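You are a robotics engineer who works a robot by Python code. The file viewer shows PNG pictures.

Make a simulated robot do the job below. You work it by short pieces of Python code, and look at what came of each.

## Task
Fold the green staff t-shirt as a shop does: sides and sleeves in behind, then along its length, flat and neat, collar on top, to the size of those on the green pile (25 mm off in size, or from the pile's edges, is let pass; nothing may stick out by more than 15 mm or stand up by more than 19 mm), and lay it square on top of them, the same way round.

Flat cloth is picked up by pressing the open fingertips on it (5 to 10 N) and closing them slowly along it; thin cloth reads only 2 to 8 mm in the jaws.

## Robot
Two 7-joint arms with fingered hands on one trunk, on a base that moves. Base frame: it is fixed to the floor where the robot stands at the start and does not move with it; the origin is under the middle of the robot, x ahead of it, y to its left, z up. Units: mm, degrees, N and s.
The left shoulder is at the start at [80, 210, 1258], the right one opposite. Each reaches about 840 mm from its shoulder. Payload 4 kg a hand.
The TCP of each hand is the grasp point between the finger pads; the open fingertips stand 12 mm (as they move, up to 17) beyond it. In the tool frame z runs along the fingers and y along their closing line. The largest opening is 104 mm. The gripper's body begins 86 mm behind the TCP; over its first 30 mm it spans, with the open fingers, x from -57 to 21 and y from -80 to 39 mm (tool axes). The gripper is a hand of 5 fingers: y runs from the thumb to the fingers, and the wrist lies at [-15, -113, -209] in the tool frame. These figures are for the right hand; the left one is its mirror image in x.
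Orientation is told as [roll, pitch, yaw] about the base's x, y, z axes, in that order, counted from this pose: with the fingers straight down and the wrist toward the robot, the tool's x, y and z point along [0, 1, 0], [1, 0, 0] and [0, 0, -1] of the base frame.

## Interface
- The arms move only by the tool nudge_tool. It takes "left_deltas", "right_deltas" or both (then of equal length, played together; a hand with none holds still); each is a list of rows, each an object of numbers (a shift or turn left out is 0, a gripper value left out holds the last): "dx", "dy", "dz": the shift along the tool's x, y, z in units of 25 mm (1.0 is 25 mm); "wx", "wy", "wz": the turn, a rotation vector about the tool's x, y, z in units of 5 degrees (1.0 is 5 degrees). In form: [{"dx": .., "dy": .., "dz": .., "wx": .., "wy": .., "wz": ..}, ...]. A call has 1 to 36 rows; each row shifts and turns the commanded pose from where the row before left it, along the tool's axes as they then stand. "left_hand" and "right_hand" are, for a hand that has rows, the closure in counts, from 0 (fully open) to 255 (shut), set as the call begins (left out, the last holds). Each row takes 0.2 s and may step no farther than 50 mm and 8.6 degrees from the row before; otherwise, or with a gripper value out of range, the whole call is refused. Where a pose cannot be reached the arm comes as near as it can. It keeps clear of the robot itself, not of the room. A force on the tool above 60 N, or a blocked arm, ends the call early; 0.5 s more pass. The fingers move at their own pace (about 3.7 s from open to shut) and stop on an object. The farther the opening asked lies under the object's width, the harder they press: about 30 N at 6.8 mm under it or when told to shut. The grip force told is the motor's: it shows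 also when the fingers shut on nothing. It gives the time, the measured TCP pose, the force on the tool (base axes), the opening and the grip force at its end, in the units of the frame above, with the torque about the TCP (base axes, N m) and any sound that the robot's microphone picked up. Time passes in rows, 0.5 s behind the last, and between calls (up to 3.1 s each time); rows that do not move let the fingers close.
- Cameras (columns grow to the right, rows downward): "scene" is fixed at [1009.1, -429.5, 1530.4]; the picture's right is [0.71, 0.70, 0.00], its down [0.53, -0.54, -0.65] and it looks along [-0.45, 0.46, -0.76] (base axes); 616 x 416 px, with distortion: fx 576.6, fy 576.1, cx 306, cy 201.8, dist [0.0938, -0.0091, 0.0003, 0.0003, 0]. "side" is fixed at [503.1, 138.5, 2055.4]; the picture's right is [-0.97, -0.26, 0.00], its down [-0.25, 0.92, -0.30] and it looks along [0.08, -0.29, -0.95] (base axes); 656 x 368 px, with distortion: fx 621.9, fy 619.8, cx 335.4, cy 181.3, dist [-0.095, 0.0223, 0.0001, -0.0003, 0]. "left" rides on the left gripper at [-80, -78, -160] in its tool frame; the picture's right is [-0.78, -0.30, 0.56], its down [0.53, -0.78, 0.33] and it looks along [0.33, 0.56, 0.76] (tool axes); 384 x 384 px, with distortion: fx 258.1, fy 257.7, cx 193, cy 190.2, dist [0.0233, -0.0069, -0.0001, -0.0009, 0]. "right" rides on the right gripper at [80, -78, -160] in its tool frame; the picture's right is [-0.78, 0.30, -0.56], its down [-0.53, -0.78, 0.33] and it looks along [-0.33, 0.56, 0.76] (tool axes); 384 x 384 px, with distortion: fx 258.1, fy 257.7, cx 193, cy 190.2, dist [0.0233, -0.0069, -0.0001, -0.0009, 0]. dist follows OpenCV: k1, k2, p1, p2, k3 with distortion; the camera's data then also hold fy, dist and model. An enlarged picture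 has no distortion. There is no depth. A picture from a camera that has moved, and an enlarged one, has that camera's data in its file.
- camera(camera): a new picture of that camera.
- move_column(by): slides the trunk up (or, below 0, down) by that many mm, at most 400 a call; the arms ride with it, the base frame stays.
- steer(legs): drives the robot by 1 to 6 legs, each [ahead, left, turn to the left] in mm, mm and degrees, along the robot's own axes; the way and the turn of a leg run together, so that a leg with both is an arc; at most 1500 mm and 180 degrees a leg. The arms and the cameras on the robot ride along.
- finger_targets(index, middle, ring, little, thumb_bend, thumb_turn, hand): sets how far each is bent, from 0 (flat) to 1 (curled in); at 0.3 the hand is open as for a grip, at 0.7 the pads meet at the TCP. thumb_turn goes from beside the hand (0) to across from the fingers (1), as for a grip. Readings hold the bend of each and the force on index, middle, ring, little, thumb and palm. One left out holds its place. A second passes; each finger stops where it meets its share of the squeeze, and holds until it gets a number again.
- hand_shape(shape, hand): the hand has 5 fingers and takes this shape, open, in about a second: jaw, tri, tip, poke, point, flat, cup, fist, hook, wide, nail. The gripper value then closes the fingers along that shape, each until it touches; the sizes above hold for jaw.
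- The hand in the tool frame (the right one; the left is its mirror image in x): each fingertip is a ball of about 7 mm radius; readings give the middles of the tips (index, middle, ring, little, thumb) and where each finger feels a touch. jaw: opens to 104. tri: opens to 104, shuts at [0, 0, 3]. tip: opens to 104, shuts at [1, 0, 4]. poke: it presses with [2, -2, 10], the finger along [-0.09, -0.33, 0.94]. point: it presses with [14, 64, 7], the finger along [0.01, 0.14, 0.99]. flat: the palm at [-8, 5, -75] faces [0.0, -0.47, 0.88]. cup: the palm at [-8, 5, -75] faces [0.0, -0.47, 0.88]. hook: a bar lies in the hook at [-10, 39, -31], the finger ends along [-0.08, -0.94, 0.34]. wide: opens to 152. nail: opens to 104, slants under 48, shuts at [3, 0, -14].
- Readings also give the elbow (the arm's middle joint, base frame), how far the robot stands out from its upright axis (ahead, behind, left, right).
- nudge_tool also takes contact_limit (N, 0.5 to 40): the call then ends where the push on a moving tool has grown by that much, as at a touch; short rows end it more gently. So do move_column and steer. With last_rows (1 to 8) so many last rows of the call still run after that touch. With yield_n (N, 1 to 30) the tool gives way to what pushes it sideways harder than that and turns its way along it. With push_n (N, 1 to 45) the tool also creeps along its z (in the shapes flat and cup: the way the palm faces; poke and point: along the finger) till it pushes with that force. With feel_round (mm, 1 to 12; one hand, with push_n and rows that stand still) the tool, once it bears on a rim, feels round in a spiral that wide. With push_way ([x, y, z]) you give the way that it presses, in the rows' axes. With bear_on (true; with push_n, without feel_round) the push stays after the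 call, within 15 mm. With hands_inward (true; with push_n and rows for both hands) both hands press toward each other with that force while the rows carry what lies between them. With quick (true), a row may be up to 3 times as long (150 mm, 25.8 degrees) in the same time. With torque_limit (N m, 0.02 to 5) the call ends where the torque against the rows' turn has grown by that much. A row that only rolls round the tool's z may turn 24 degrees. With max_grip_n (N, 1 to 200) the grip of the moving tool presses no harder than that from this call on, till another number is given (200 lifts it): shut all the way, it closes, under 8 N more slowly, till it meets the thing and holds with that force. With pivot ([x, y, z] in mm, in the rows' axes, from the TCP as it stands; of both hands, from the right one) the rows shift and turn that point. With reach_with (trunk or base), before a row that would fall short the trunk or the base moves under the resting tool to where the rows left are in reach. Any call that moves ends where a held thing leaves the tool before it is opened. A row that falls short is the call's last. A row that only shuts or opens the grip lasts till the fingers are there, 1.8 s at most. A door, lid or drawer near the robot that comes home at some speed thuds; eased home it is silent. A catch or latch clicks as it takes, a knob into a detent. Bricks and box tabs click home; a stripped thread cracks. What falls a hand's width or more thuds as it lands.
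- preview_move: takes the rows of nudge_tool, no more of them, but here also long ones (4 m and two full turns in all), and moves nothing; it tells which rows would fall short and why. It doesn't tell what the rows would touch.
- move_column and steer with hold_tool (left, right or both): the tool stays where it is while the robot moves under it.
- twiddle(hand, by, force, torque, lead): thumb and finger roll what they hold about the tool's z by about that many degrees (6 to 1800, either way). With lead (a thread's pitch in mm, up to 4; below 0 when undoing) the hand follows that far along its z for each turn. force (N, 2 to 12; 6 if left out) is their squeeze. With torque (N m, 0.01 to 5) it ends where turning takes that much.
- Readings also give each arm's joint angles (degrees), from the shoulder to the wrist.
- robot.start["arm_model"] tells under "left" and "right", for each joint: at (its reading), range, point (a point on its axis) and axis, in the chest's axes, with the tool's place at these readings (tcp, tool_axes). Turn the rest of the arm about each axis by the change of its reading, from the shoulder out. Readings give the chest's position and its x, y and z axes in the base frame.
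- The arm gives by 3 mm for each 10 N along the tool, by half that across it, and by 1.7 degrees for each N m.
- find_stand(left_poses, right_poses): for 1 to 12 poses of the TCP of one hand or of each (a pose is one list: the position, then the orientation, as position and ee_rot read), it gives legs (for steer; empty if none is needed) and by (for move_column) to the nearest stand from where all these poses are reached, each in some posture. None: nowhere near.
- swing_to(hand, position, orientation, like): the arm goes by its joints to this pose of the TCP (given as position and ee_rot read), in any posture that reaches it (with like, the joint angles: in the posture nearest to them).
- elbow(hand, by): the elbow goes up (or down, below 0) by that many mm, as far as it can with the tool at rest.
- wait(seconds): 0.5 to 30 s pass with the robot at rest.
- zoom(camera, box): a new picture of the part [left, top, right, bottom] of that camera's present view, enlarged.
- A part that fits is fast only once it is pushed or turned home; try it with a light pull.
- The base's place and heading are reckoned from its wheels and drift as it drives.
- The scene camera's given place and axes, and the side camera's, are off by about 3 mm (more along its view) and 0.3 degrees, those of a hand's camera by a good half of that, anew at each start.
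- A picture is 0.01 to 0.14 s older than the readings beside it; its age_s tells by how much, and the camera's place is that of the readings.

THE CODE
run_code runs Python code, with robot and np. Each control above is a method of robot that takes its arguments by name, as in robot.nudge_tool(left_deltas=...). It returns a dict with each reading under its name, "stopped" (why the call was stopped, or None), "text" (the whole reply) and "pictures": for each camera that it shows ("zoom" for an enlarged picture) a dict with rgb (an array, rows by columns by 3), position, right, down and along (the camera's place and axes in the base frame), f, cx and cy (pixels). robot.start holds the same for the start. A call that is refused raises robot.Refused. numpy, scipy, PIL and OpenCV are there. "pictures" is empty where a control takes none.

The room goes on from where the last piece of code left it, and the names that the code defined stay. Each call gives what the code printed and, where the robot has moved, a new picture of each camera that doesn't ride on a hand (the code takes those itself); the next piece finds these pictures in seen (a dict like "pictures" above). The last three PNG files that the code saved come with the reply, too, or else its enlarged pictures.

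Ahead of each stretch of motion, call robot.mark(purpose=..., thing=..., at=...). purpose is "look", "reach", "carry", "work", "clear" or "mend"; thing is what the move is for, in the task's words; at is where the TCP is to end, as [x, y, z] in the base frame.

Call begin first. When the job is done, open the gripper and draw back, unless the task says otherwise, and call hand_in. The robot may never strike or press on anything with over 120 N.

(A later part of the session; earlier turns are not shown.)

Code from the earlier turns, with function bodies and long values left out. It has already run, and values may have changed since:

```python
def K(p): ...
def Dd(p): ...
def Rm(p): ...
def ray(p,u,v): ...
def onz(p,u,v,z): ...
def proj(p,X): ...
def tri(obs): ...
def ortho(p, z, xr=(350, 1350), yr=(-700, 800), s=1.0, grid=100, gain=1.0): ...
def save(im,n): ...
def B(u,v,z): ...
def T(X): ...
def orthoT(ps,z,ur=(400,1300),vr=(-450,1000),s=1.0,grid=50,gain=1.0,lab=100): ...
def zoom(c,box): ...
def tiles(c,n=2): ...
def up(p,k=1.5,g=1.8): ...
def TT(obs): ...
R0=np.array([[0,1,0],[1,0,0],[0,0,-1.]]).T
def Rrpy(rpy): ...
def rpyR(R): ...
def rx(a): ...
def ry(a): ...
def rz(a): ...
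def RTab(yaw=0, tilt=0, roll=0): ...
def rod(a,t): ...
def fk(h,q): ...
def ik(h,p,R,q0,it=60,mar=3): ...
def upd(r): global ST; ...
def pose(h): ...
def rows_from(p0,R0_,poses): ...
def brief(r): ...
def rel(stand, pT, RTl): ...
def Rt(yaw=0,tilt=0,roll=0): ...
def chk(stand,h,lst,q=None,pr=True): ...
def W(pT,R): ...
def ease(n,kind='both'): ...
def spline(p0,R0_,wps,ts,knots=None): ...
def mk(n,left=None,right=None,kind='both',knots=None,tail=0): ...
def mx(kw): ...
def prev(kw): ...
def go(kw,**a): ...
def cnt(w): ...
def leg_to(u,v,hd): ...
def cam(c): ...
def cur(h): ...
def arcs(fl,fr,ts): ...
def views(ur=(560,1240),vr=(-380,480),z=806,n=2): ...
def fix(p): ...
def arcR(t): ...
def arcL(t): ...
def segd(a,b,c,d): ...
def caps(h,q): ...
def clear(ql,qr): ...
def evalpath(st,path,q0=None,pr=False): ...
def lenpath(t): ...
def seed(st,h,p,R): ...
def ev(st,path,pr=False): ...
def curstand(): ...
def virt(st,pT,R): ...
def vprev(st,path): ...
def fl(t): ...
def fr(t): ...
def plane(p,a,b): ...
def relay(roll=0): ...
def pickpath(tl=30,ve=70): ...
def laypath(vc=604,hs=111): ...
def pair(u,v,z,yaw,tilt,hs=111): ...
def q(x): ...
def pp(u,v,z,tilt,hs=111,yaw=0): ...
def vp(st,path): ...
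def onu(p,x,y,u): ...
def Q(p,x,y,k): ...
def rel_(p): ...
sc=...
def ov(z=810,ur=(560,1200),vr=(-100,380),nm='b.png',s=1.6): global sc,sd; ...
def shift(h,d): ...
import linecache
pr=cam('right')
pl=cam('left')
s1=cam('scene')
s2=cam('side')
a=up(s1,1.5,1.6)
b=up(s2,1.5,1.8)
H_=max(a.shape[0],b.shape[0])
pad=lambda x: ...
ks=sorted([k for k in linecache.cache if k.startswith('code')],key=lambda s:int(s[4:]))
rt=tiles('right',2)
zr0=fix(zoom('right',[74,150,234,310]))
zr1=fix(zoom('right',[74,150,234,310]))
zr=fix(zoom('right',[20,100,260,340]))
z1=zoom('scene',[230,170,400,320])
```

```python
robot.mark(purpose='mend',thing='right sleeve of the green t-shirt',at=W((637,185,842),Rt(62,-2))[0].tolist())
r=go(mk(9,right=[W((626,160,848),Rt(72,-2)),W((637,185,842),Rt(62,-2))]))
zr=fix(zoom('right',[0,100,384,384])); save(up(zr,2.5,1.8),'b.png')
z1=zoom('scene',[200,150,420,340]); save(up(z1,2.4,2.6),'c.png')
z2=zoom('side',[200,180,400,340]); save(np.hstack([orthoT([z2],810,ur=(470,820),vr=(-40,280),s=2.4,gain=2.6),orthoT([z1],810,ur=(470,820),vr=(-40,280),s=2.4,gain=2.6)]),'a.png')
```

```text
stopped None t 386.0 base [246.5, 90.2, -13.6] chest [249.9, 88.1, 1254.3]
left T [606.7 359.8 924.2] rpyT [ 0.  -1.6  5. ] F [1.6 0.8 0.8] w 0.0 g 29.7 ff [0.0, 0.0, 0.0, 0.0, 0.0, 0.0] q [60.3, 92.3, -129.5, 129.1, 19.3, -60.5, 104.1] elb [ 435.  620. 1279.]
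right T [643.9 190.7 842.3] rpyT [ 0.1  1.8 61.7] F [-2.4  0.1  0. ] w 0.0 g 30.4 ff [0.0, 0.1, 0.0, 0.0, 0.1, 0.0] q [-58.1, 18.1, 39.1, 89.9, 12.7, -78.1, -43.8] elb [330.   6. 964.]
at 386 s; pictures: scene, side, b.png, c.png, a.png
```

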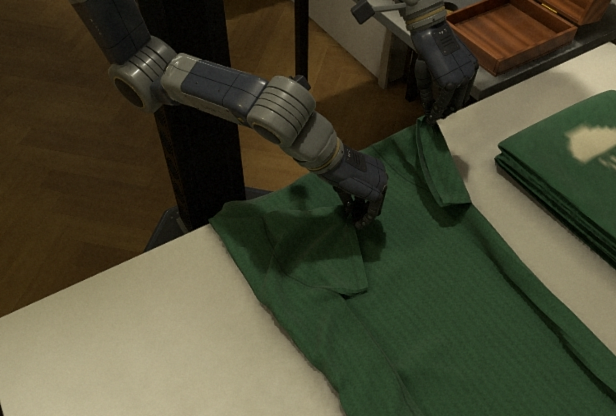

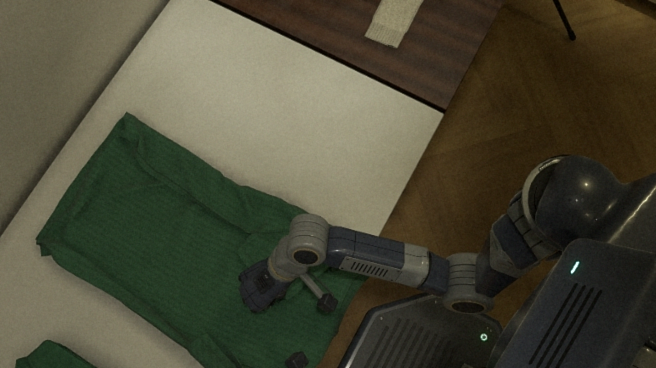

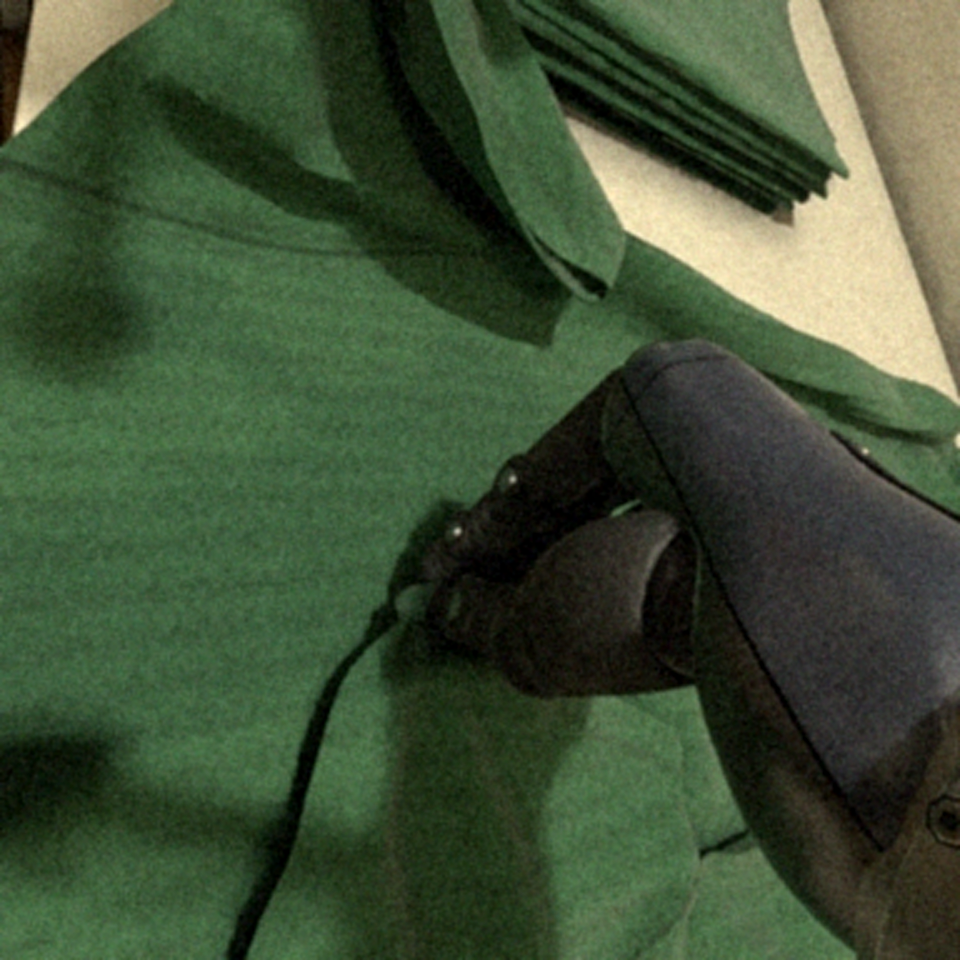

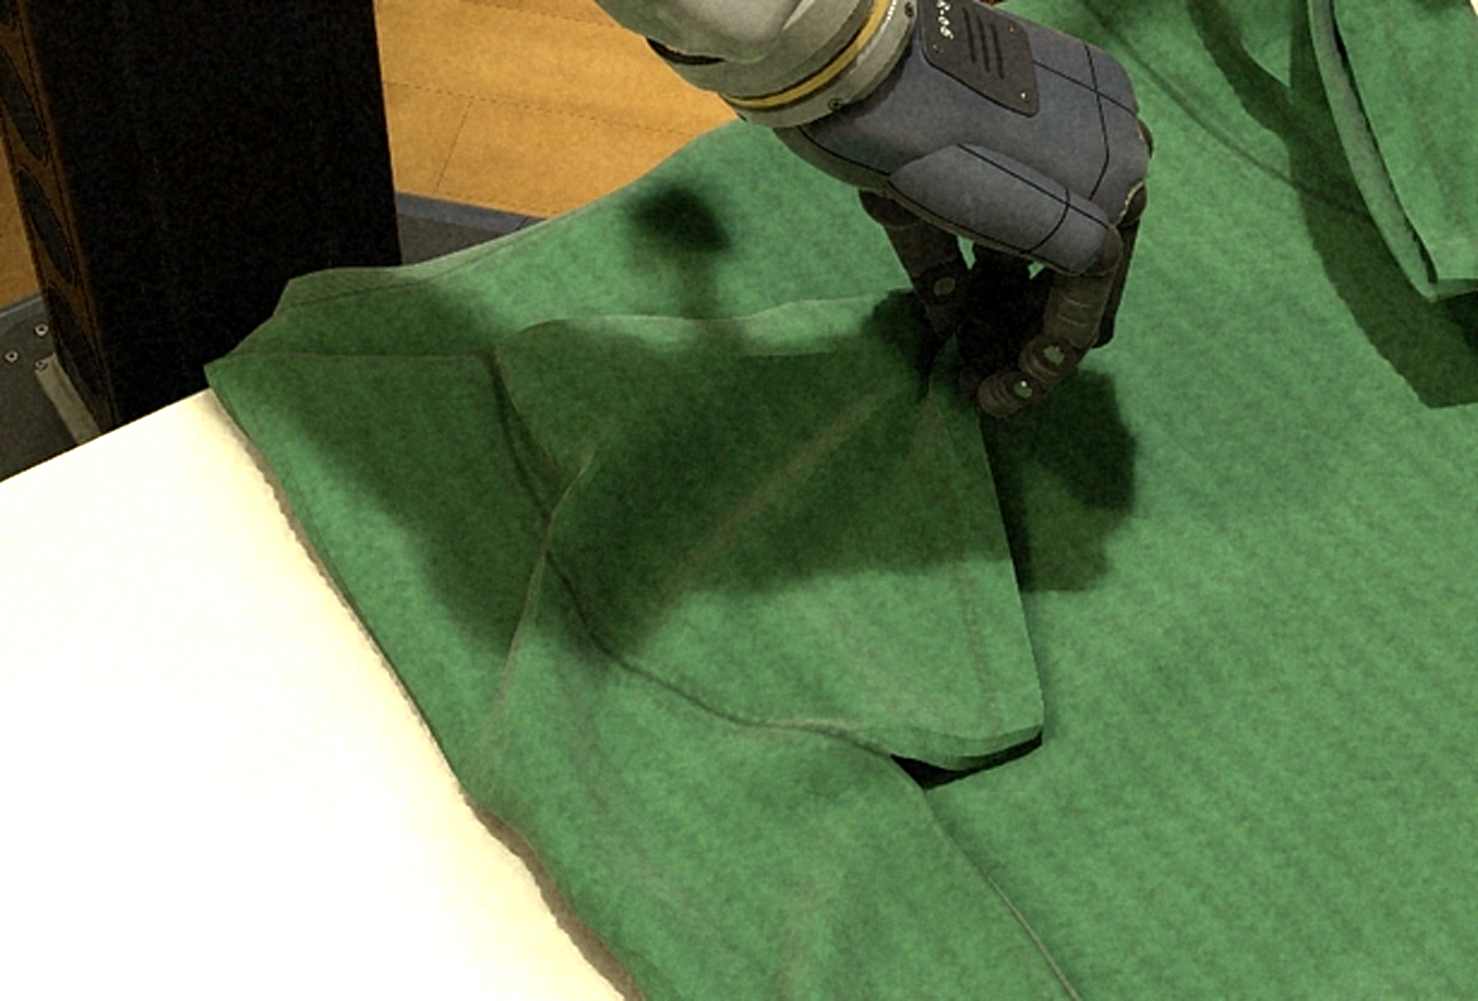

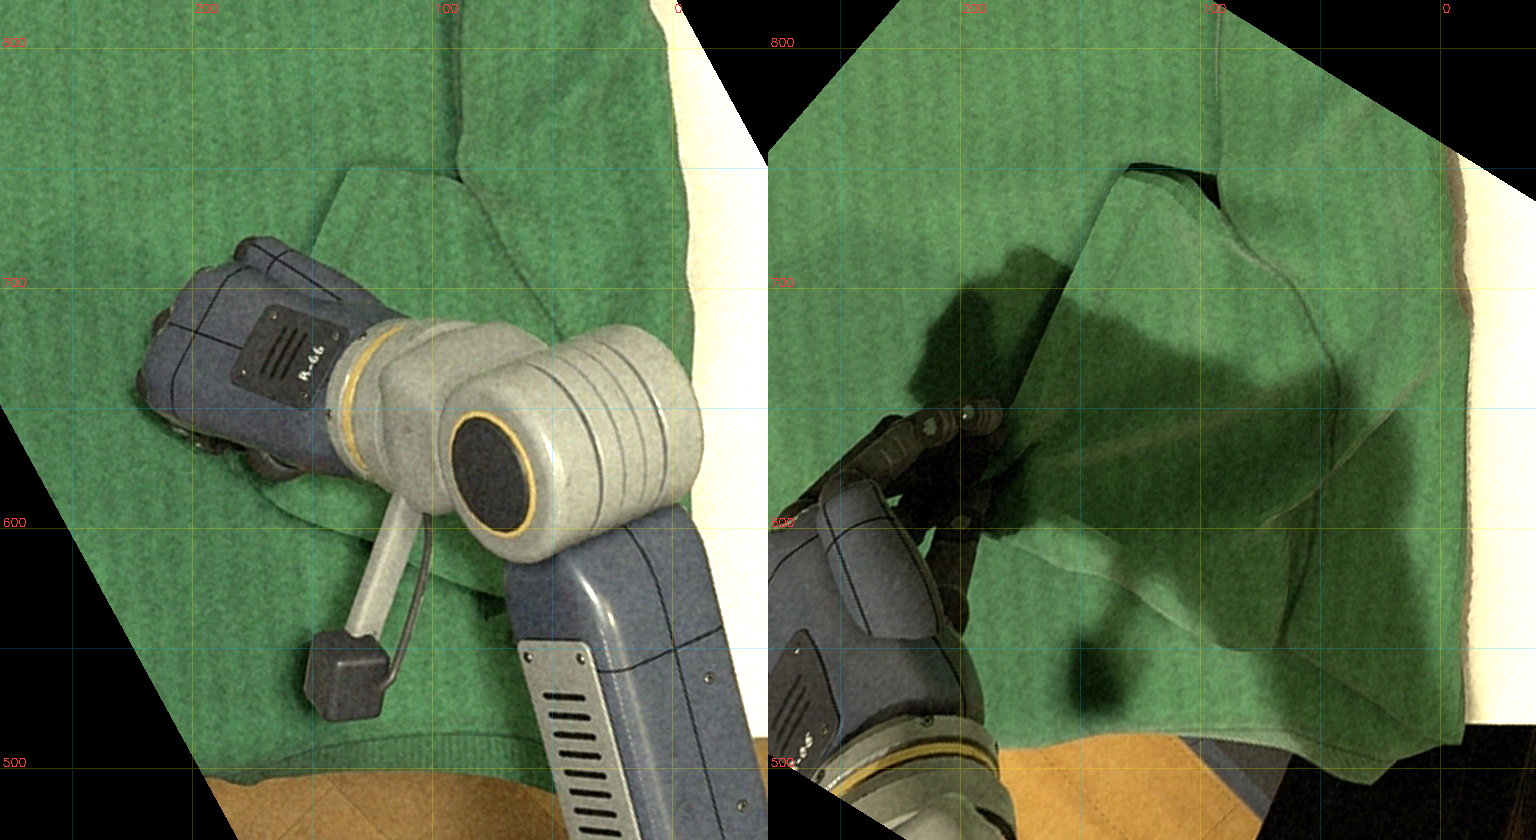

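```python
r=go(mk(6,right=[W((644,197,834),Rt(59,-2)),W((648,203,825),Rt(58,-2))]))
zr=fix(zoom('right',[74,150,234,310])); save(up(zr,2,2),'b.png')
z1=zoom('scene',[200,150,420,340]); save(up(z1,2.4,2.6),'c.png')
z2=zoom('side',[200,180,400,340]); save(np.hstack([orthoT([z2],810,ur=(470,820),vr=(-40,280),s=2.4,gain=2.6),orthoT([z1],810,ur=(470,820),vr=(-40,280),s=2.4,gain=2.6)]),'a.png')
```

```text
stopped None t 387.7 base [246.5, 90.2, -13.6] chest [249.8, 88.0, 1254.3]
left T [606.6 359.6 924.2] rpyT [ 0.  -1.6  5. ] F [1.5 0.9 0.9] w 0.0 g 29.8 ff [0.0, 0.1, 0.0, 0.0, 0.0, 0.1] q [60.3, 92.3, -129.5, 129.1, 19.3, -60.5, 104.1] elb [ 435.  620. 1279.]
right T [655.5 207.5 825. ] rpyT [-0.1  2.2 58.2] F [-2.  -1.7  2.1] w 0.0 g 30.0 ff [0.0, 0.1, 0.1, 0.0, 0.0, 0.0] q [-58.8, 20.1, 38.3, 84.4, 9.3, -72.7, -39.9] elb [334.  14. 967.]
at 389 s; pictures: scene, side, b.png, c.png, a.png
```

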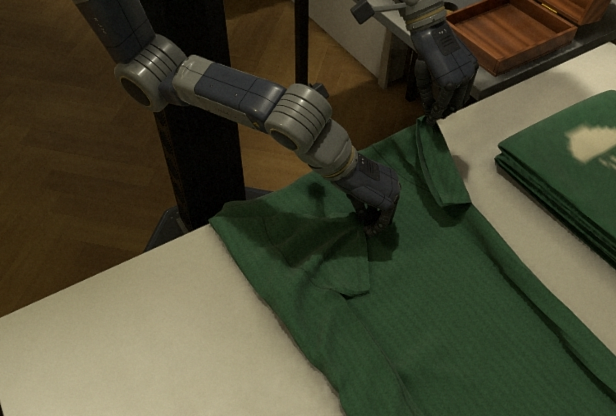

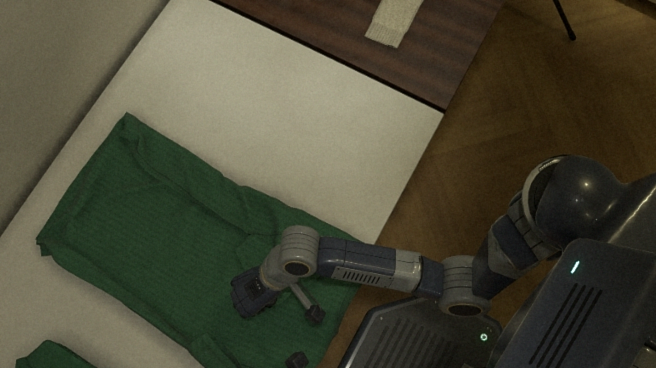

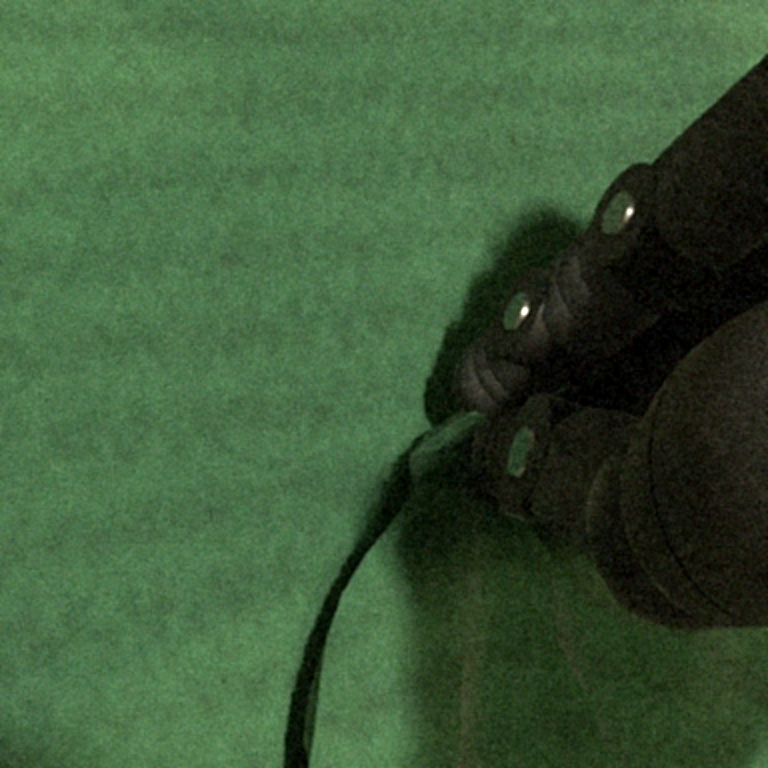

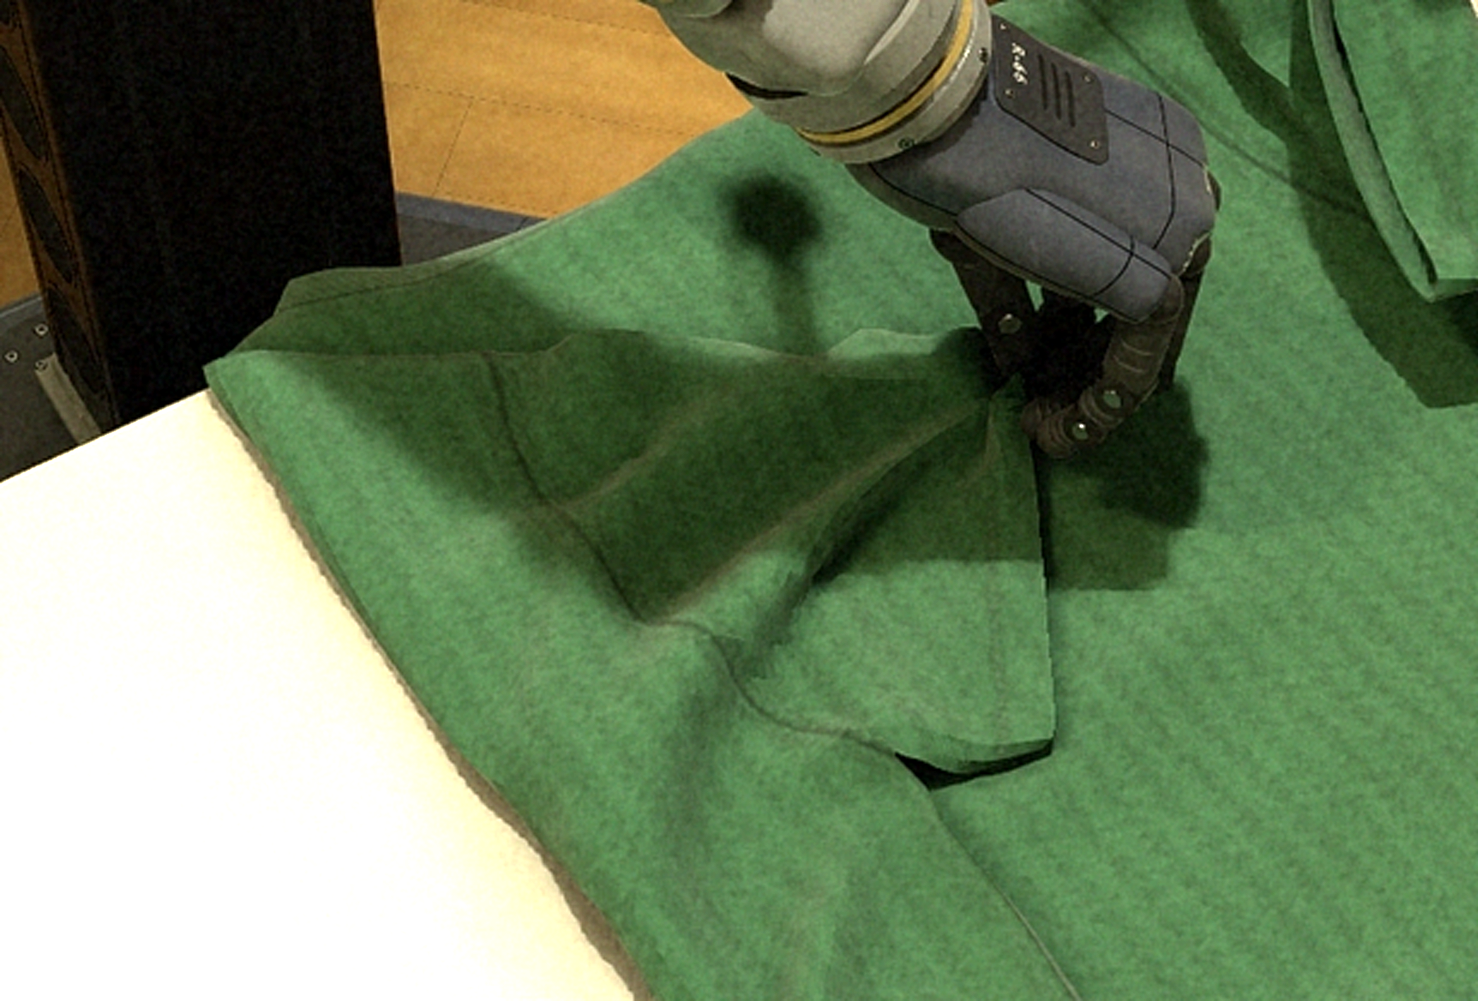

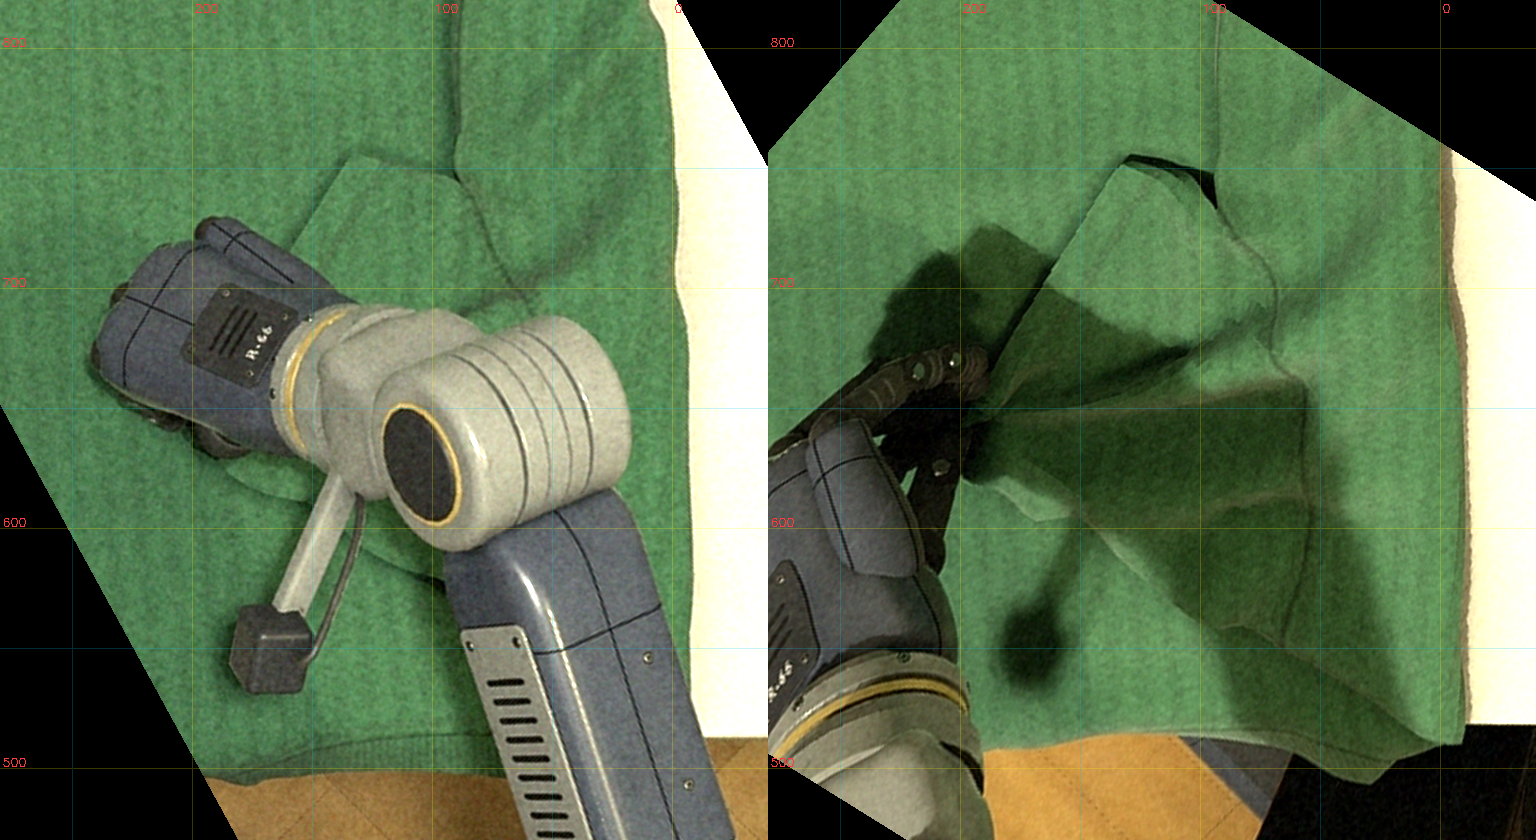

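```python
robot.mark(purpose='clear',thing='right sleeve of the green t-shirt',at=W((730,-50,940),Rt(30,0))[0].tolist())
kw=mk(11,right=[W((647,201,824),Rt(58,-2)),W((653,211,823),Rt(58,-2)),W((668,236,824),Rt(58,-2))],kind='lin',knots=np.array([0,2,6,11])/11)
r=go(kw,right_hand=cnt(26))
kw=mk(14,right=[W((676,235,870),Rt(56,-2)),W((705,100,930),Rt(44,0)),W((730,-50,940),Rt(30,0))])
rp=prev(kw)
if 'every row is in reach' in rp['text']:
    r=go(kw,right_hand=cnt(36))
ov(z=808,ur=(450,1200),vr=(-100,480),s=1.3)
z1=zoom('scene',[200,150,420,340]); save(up(z1,2.4,2.6),'c.png')
```

```text
stopped None t 391.6 base [246.5, 90.2, -13.6] chest [250.0, 88.4, 1254.3]
left T [606.7 359.8 924.1] rpyT [ 0.  -1.6  5. ] F [1.5 0.9 0.9] w 0.0 g 30.0 ff [0.1, 0.0, 0.1, 0.1, 0.0, 0.0] q [60.3, 92.3, -129.5, 129.1, 19.3, -60.6, 104.2] elb [ 436.  620. 1279.]
right T [675.  240.7 824.1] rpyT [-0.1  1.8 57.6] F [-1.3  0.9  0.7] w 27.9 g 0.1 ff [0.0, 0.1, 0.0, 0.0, 0.0, 0.0] q [-57.5, 26.1, 36.5, 76.7, 6.0, -69.4, -38.6] elb [352.  38. 978.]
right_deltas 14 max mm 41.2 max deg 3.0
every row is in reach
right fingertips at the last pose, as now bent (base frame): [[725.0, -205.0, 935.0], [731.0, -221.0, 935.0], [735.0, -236.0, 939.0], [742.0, -251.0, 951.0], [687.0, -223.0, 936.0]]
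stopped None t 394.8 base [246.5, 90.2, -13.6] chest [250.0, 87.4, 1254.4]
left T [606.6 359.3 924.3] rpyT [ 0.1 -1.6  5. ] F [2.3 0.9 1.2] w 0.0 g 29.8 ff [0.0, 0.0, 0.0, 0.0, 0.0, 0.1] q [60.4, 92.3, -129.5, 129.1, 19.2, -60.5, 104.2] elb [ 435.  620. 1279.]
right T [738.2 -45.1 939.2] rpyT [ 0.3  0.2 30.3] F [-1.5  0.8  0.7] w 36.9 g 0.0 ff [0.1, 0.0, 0.0, 0.0, 0.0, 0.1] q [-28.2, 32.8, 48.7, 97.4, 4.1, -95.8, -49.9] elb [426.  18. 995.]
at 395 s; pictures: scene, side, b.png, c.png
```

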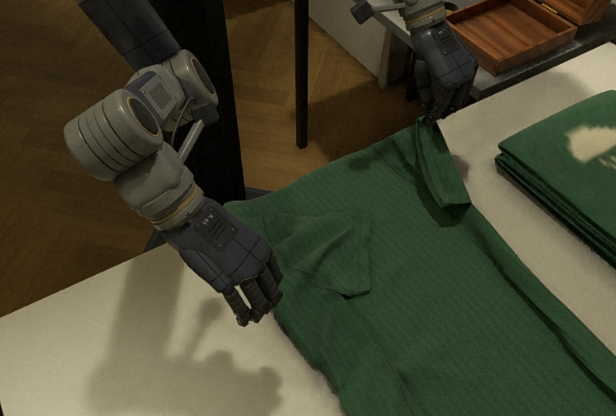

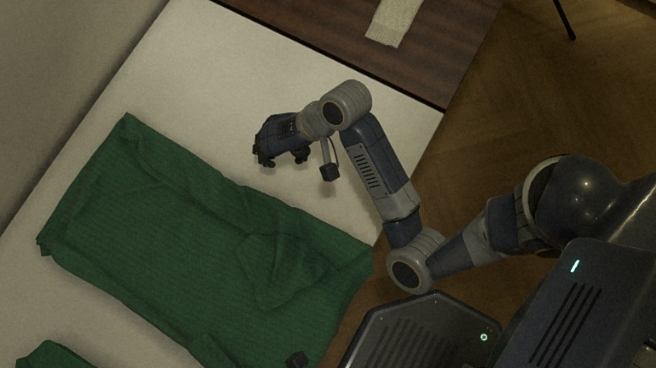

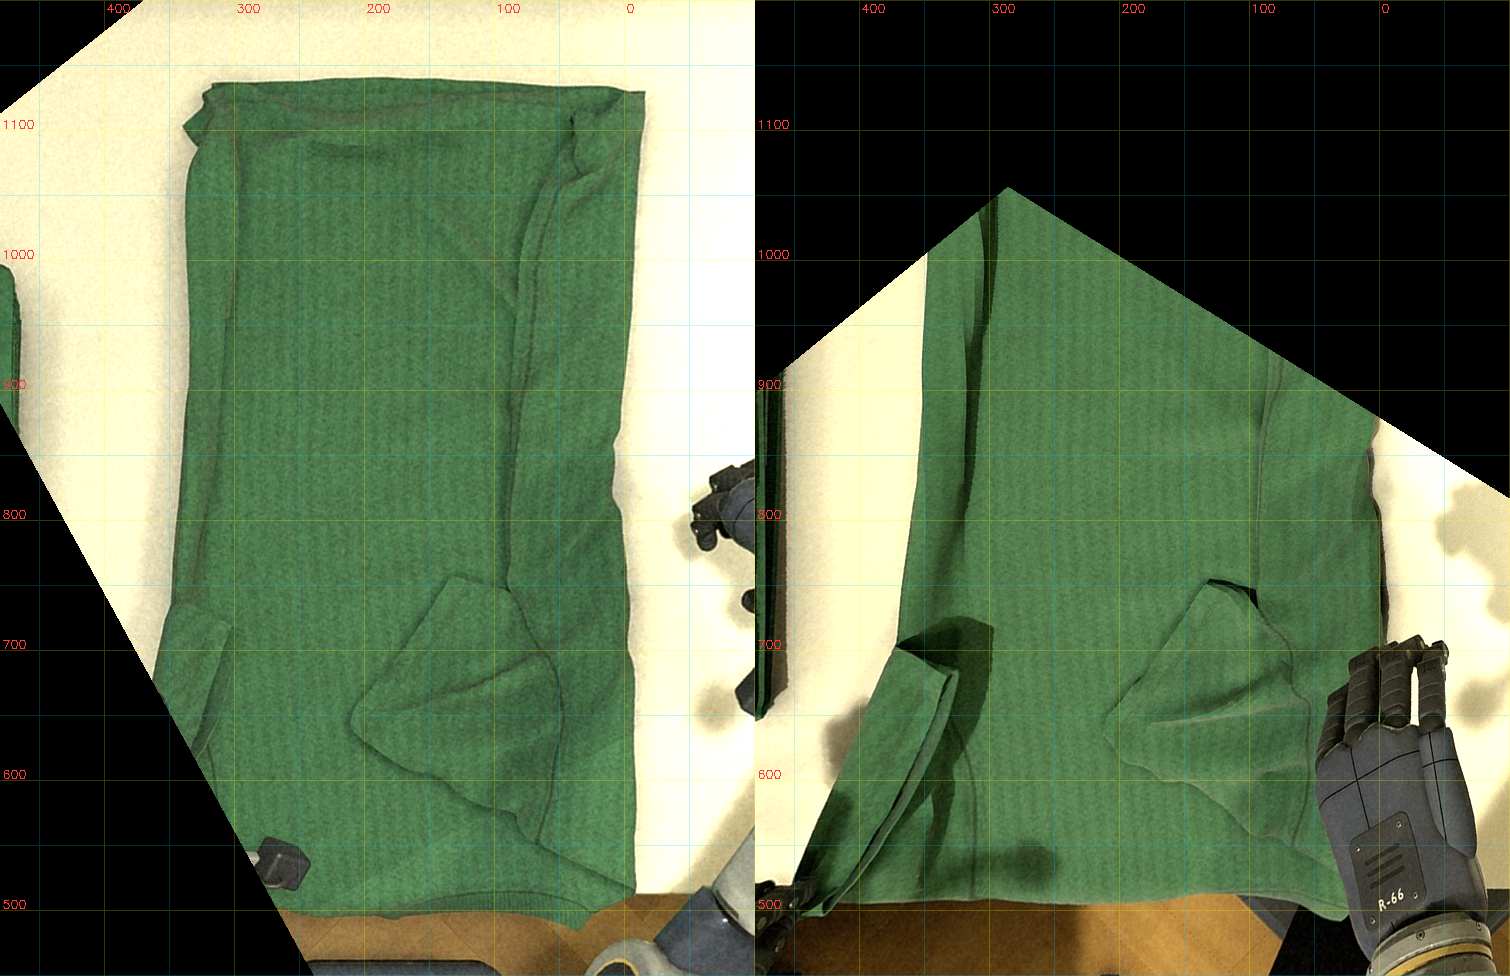

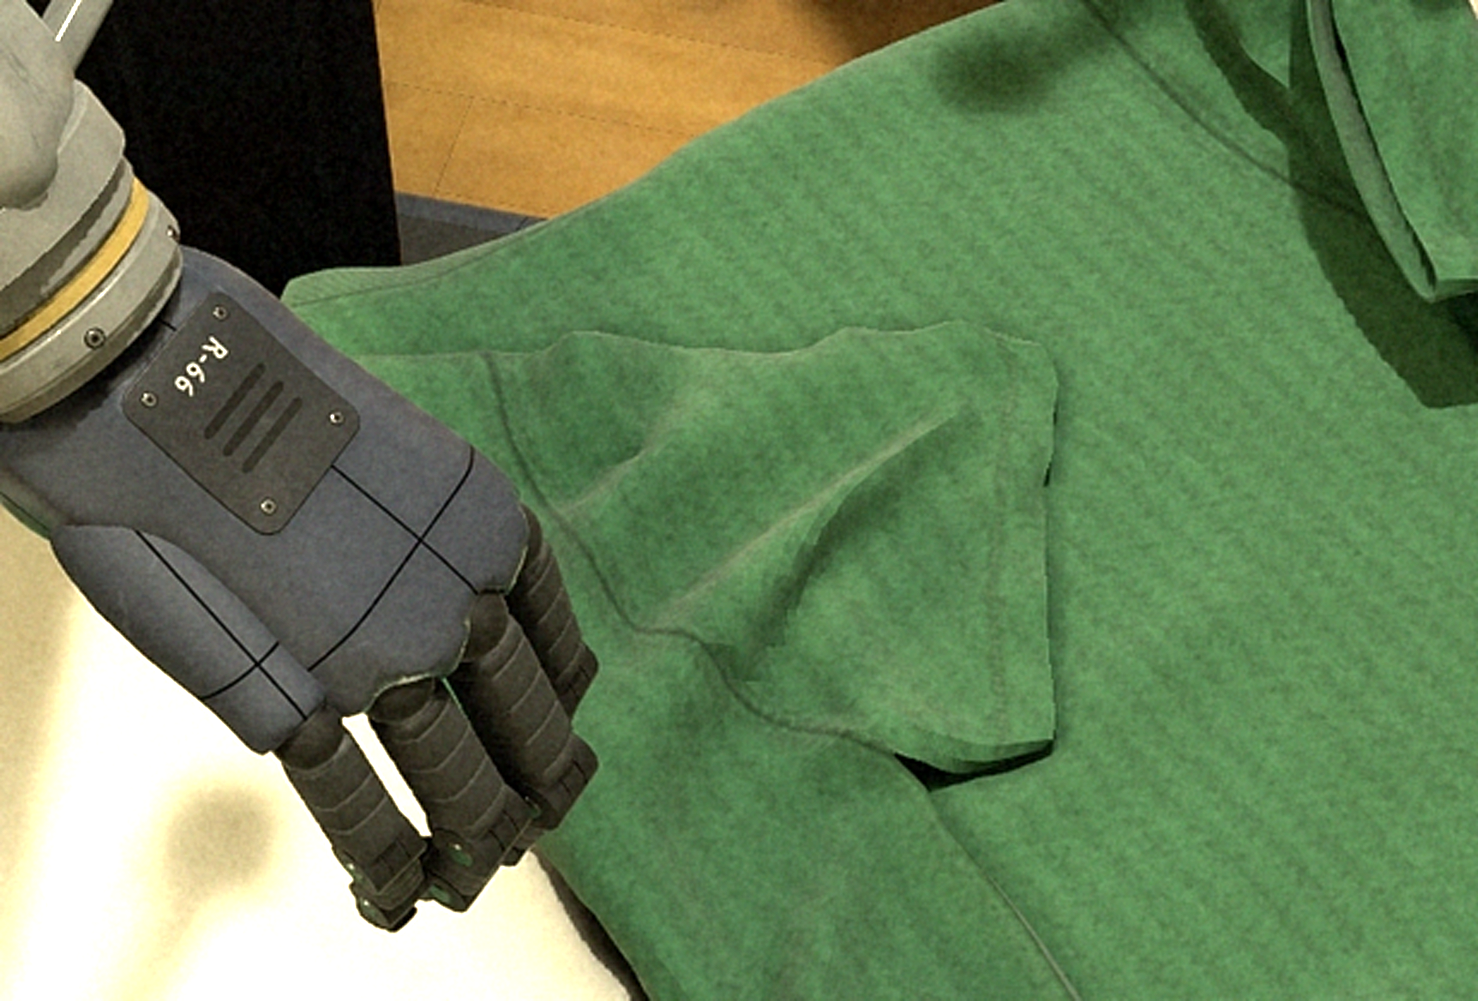

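```python
robot.mark(purpose='work',thing='left side and sleeve of the green t-shirt',at=W((636,85,830),Rt(33,-2))[0].tolist())
kw=mk(20,left=[W((612,322,962),Rt(9,0)),W((625,255,982),Rt(16,0)),W((632,170,955),Rt(25,0)),W((636,122,895),Rt(30,0))])
rp=prev(kw)
if 'every row is in reach' in rp['text']:
    r=go(kw)
    ov(z=808,ur=(450,1200),vr=(-100,480),s=1.3)
    pr=cam('right'); pl=cam('left')
    save(np.hstack([up(pl,2,1.6),up(pr,2,1.6)]),'c.png')
```

```text
left_deltas 20 max mm 20.8 max deg 2.0
every row is in reach
left fingertips at the last pose, as now bent (base frame): [[660.0, -33.0, 890.0], [648.0, -16.0, 892.0], [646.0, 0.0, 895.0], [644.0, 15.0, 907.0], [650.0, -27.0, 892.0]]
stopped None t 399.9 base [246.5, 90.2, -13.6] chest [250.2, 86.2, 1254.1]
left T [642.4 127.9 895.5] rpyT [-0.2 -0.3 29.6] F [2.1 1.5 1.6] w 0.0 g 30.0 ff [0.1, 0.0, 0.0, 0.0, 0.1, 0.1] q [-1.1, 77.8, -110.0, 93.0, 47.3, -95.6, 132.0] elb [ 595.  364. 1197.]
right T [738.3 -45.5 939.3] rpyT [ 0.3  0.2 30.3] F [-0.1 -0.5 -0.7] w 36.9 g 0.0 ff [0.0, 0.1, 0.0, 0.0, 0.1, 0.0] q [-28.3, 32.8, 48.7, 97.5, 4.1, -95.9, -49.9] elb [425.  17. 995.]
at 400 s; pictures: scene, side, b.png, c.png
```

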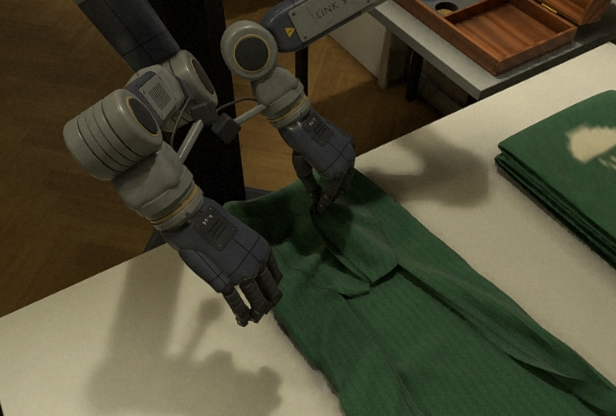

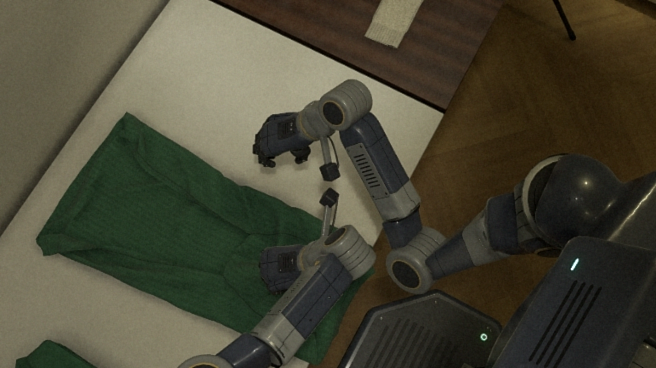

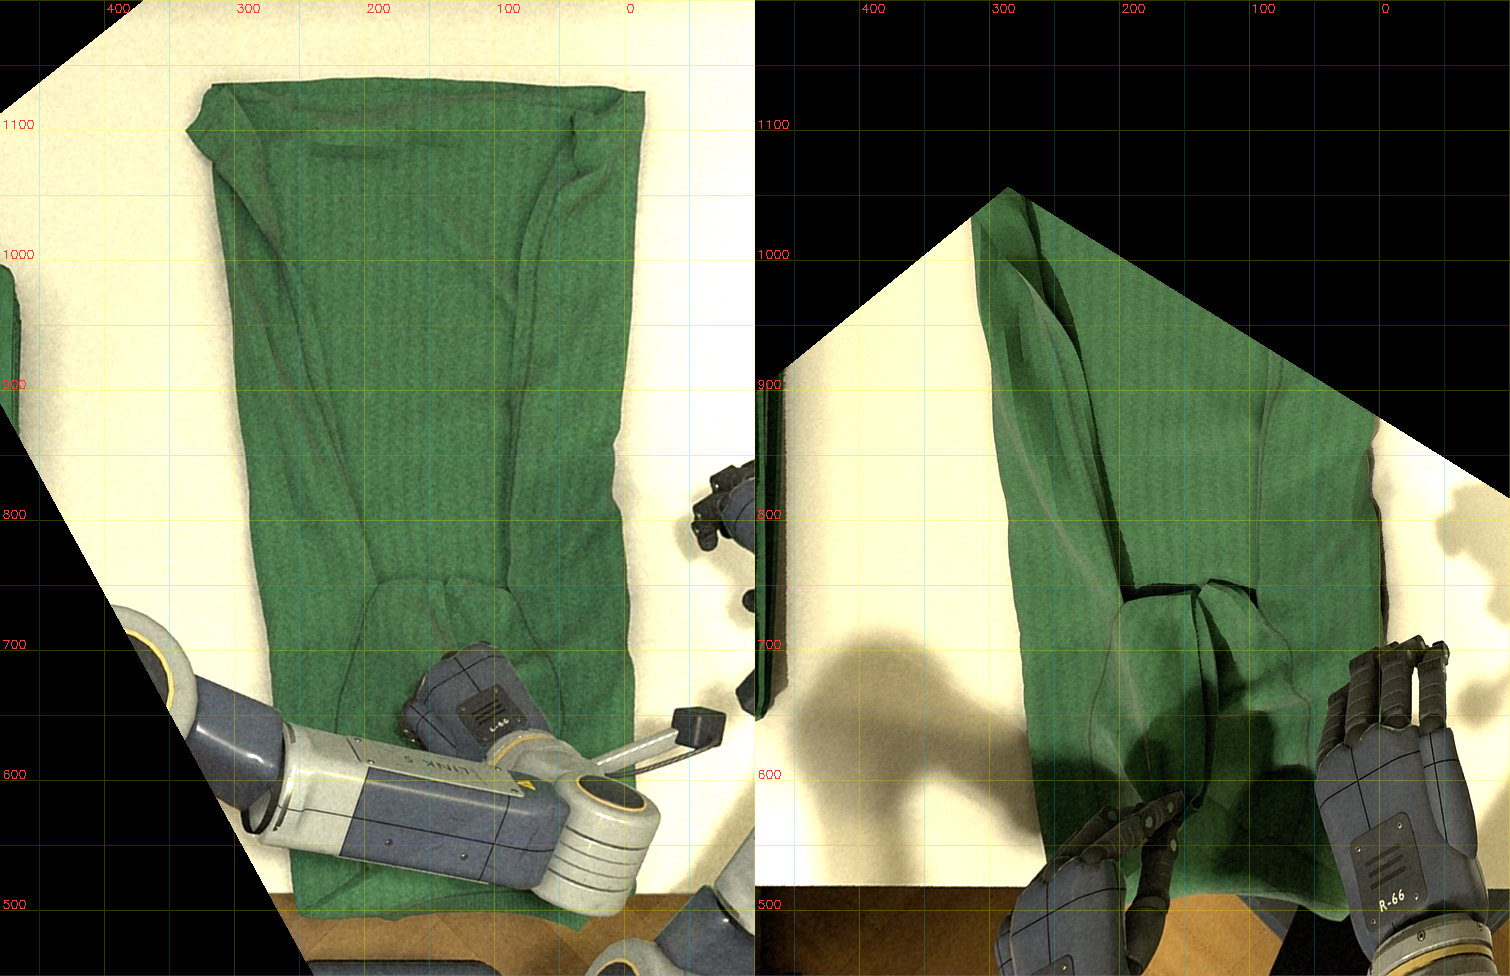

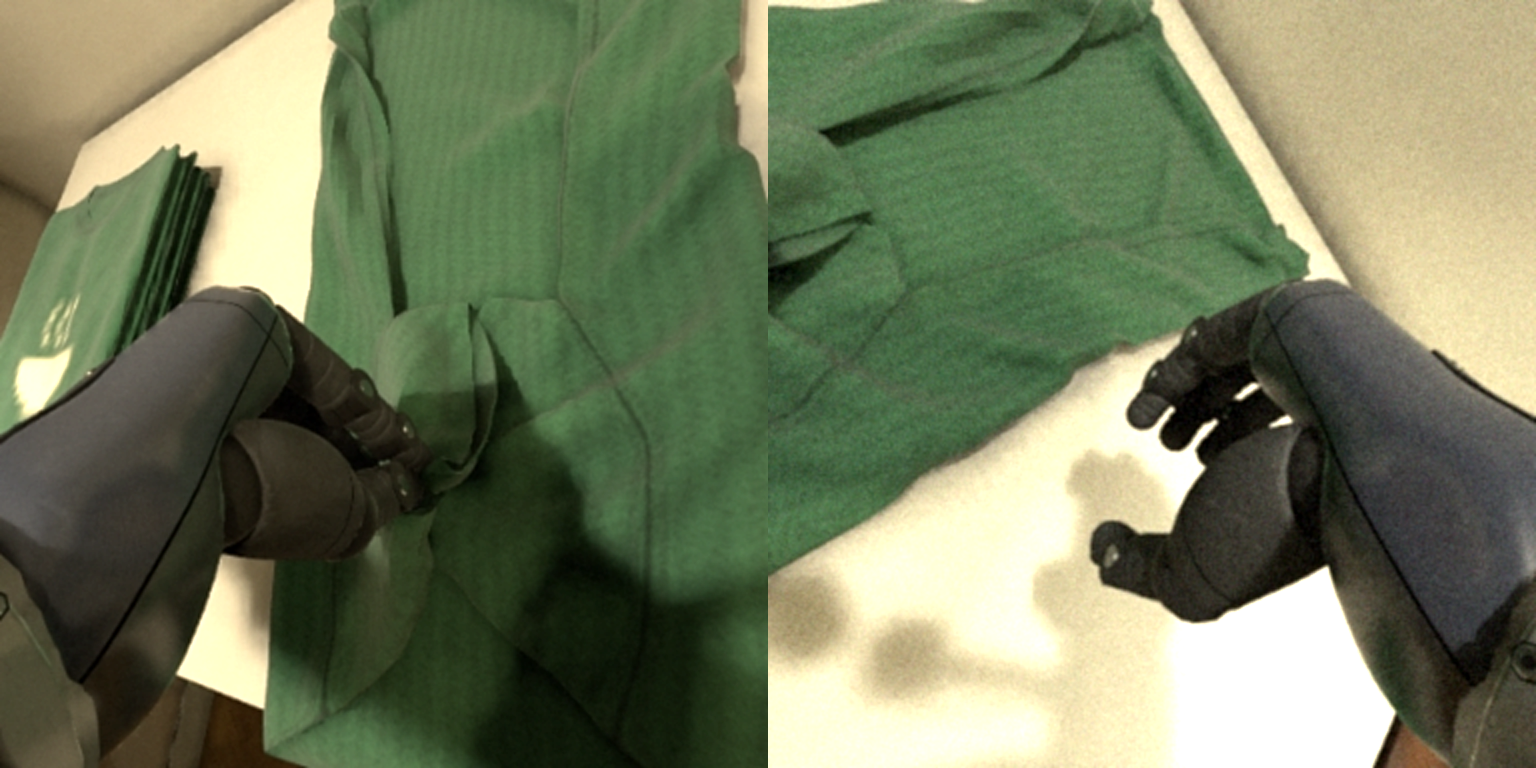

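```python
kw=mk(8,left=[W((637,103,862),Rt(31,0)),W((638,92,831),Rt(32,0))],right=[W((770,-90,945),Rt(20,0))])
rp=prev(kw)
if 'every row is in reach' in rp['text']:
    r=go(kw)
    z1=zoom('scene',[200,130,450,340]); save(up(z1,2.4,2.6),'a.png')
    pr=cam('right'); pl=cam('left')
    save(np.hstack([up(pl,2,1.6),up(fix(zoom('left',[150,130,310,310])),2,2)[:768]]),'c.png')
    ov(z=808,ur=(450,900),vr=(-100,380),s=1.6)
```

```text
left_deltas 8 max mm 12.0 max deg 0.4
right_deltas 8 max mm 9.4 max deg 1.7
every row is in reach
left fingertips at the last pose, as now bent (base frame): [[656.0, -63.0, 825.0], [643.0, -47.0, 827.0], [640.0, -31.0, 830.0], [638.0, -16.0, 842.0], [648.0, -57.0, 828.0]]
right fingertips at the last pose, as now bent (base frame): [[760.0, -255.0, 941.0], [762.0, -272.0, 941.0], [764.0, -288.0, 946.0], [767.0, -304.0, 958.0], [710.0, -267.0, 942.0]]
stopped None t 402.6 base [246.5, 90.2, -13.6] chest [250.2, 85.8, 1254.1]
left T [645.1  96.7 831.7] rpyT [ 0.  -0.2 32. ] F [2.3 0.6 1.9] w 0.0 g 30.1 ff [0.0, 0.0, 0.0, 0.0, 0.0, 0.1] q [-9.9, 70.7, -112.4, 78.4, 45.3, -90.2, 134.3] elb [ 585.  321. 1162.]
right T [777.2 -83.9 945.3] rpyT [-0.2 -0.1 20. ] F [-1.7  0.2 -0.1] w 36.9 g 0.2 ff [0.0, 0.0, 0.0, 0.0, 0.0, 0.0] q [-21.1, 37.3, 44.8, 91.0, -0.6, -90.5, -44.3] elb [ 453.    7. 1007.]
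at 403 s; pictures: scene, side, a.png, c.png, b.png
```

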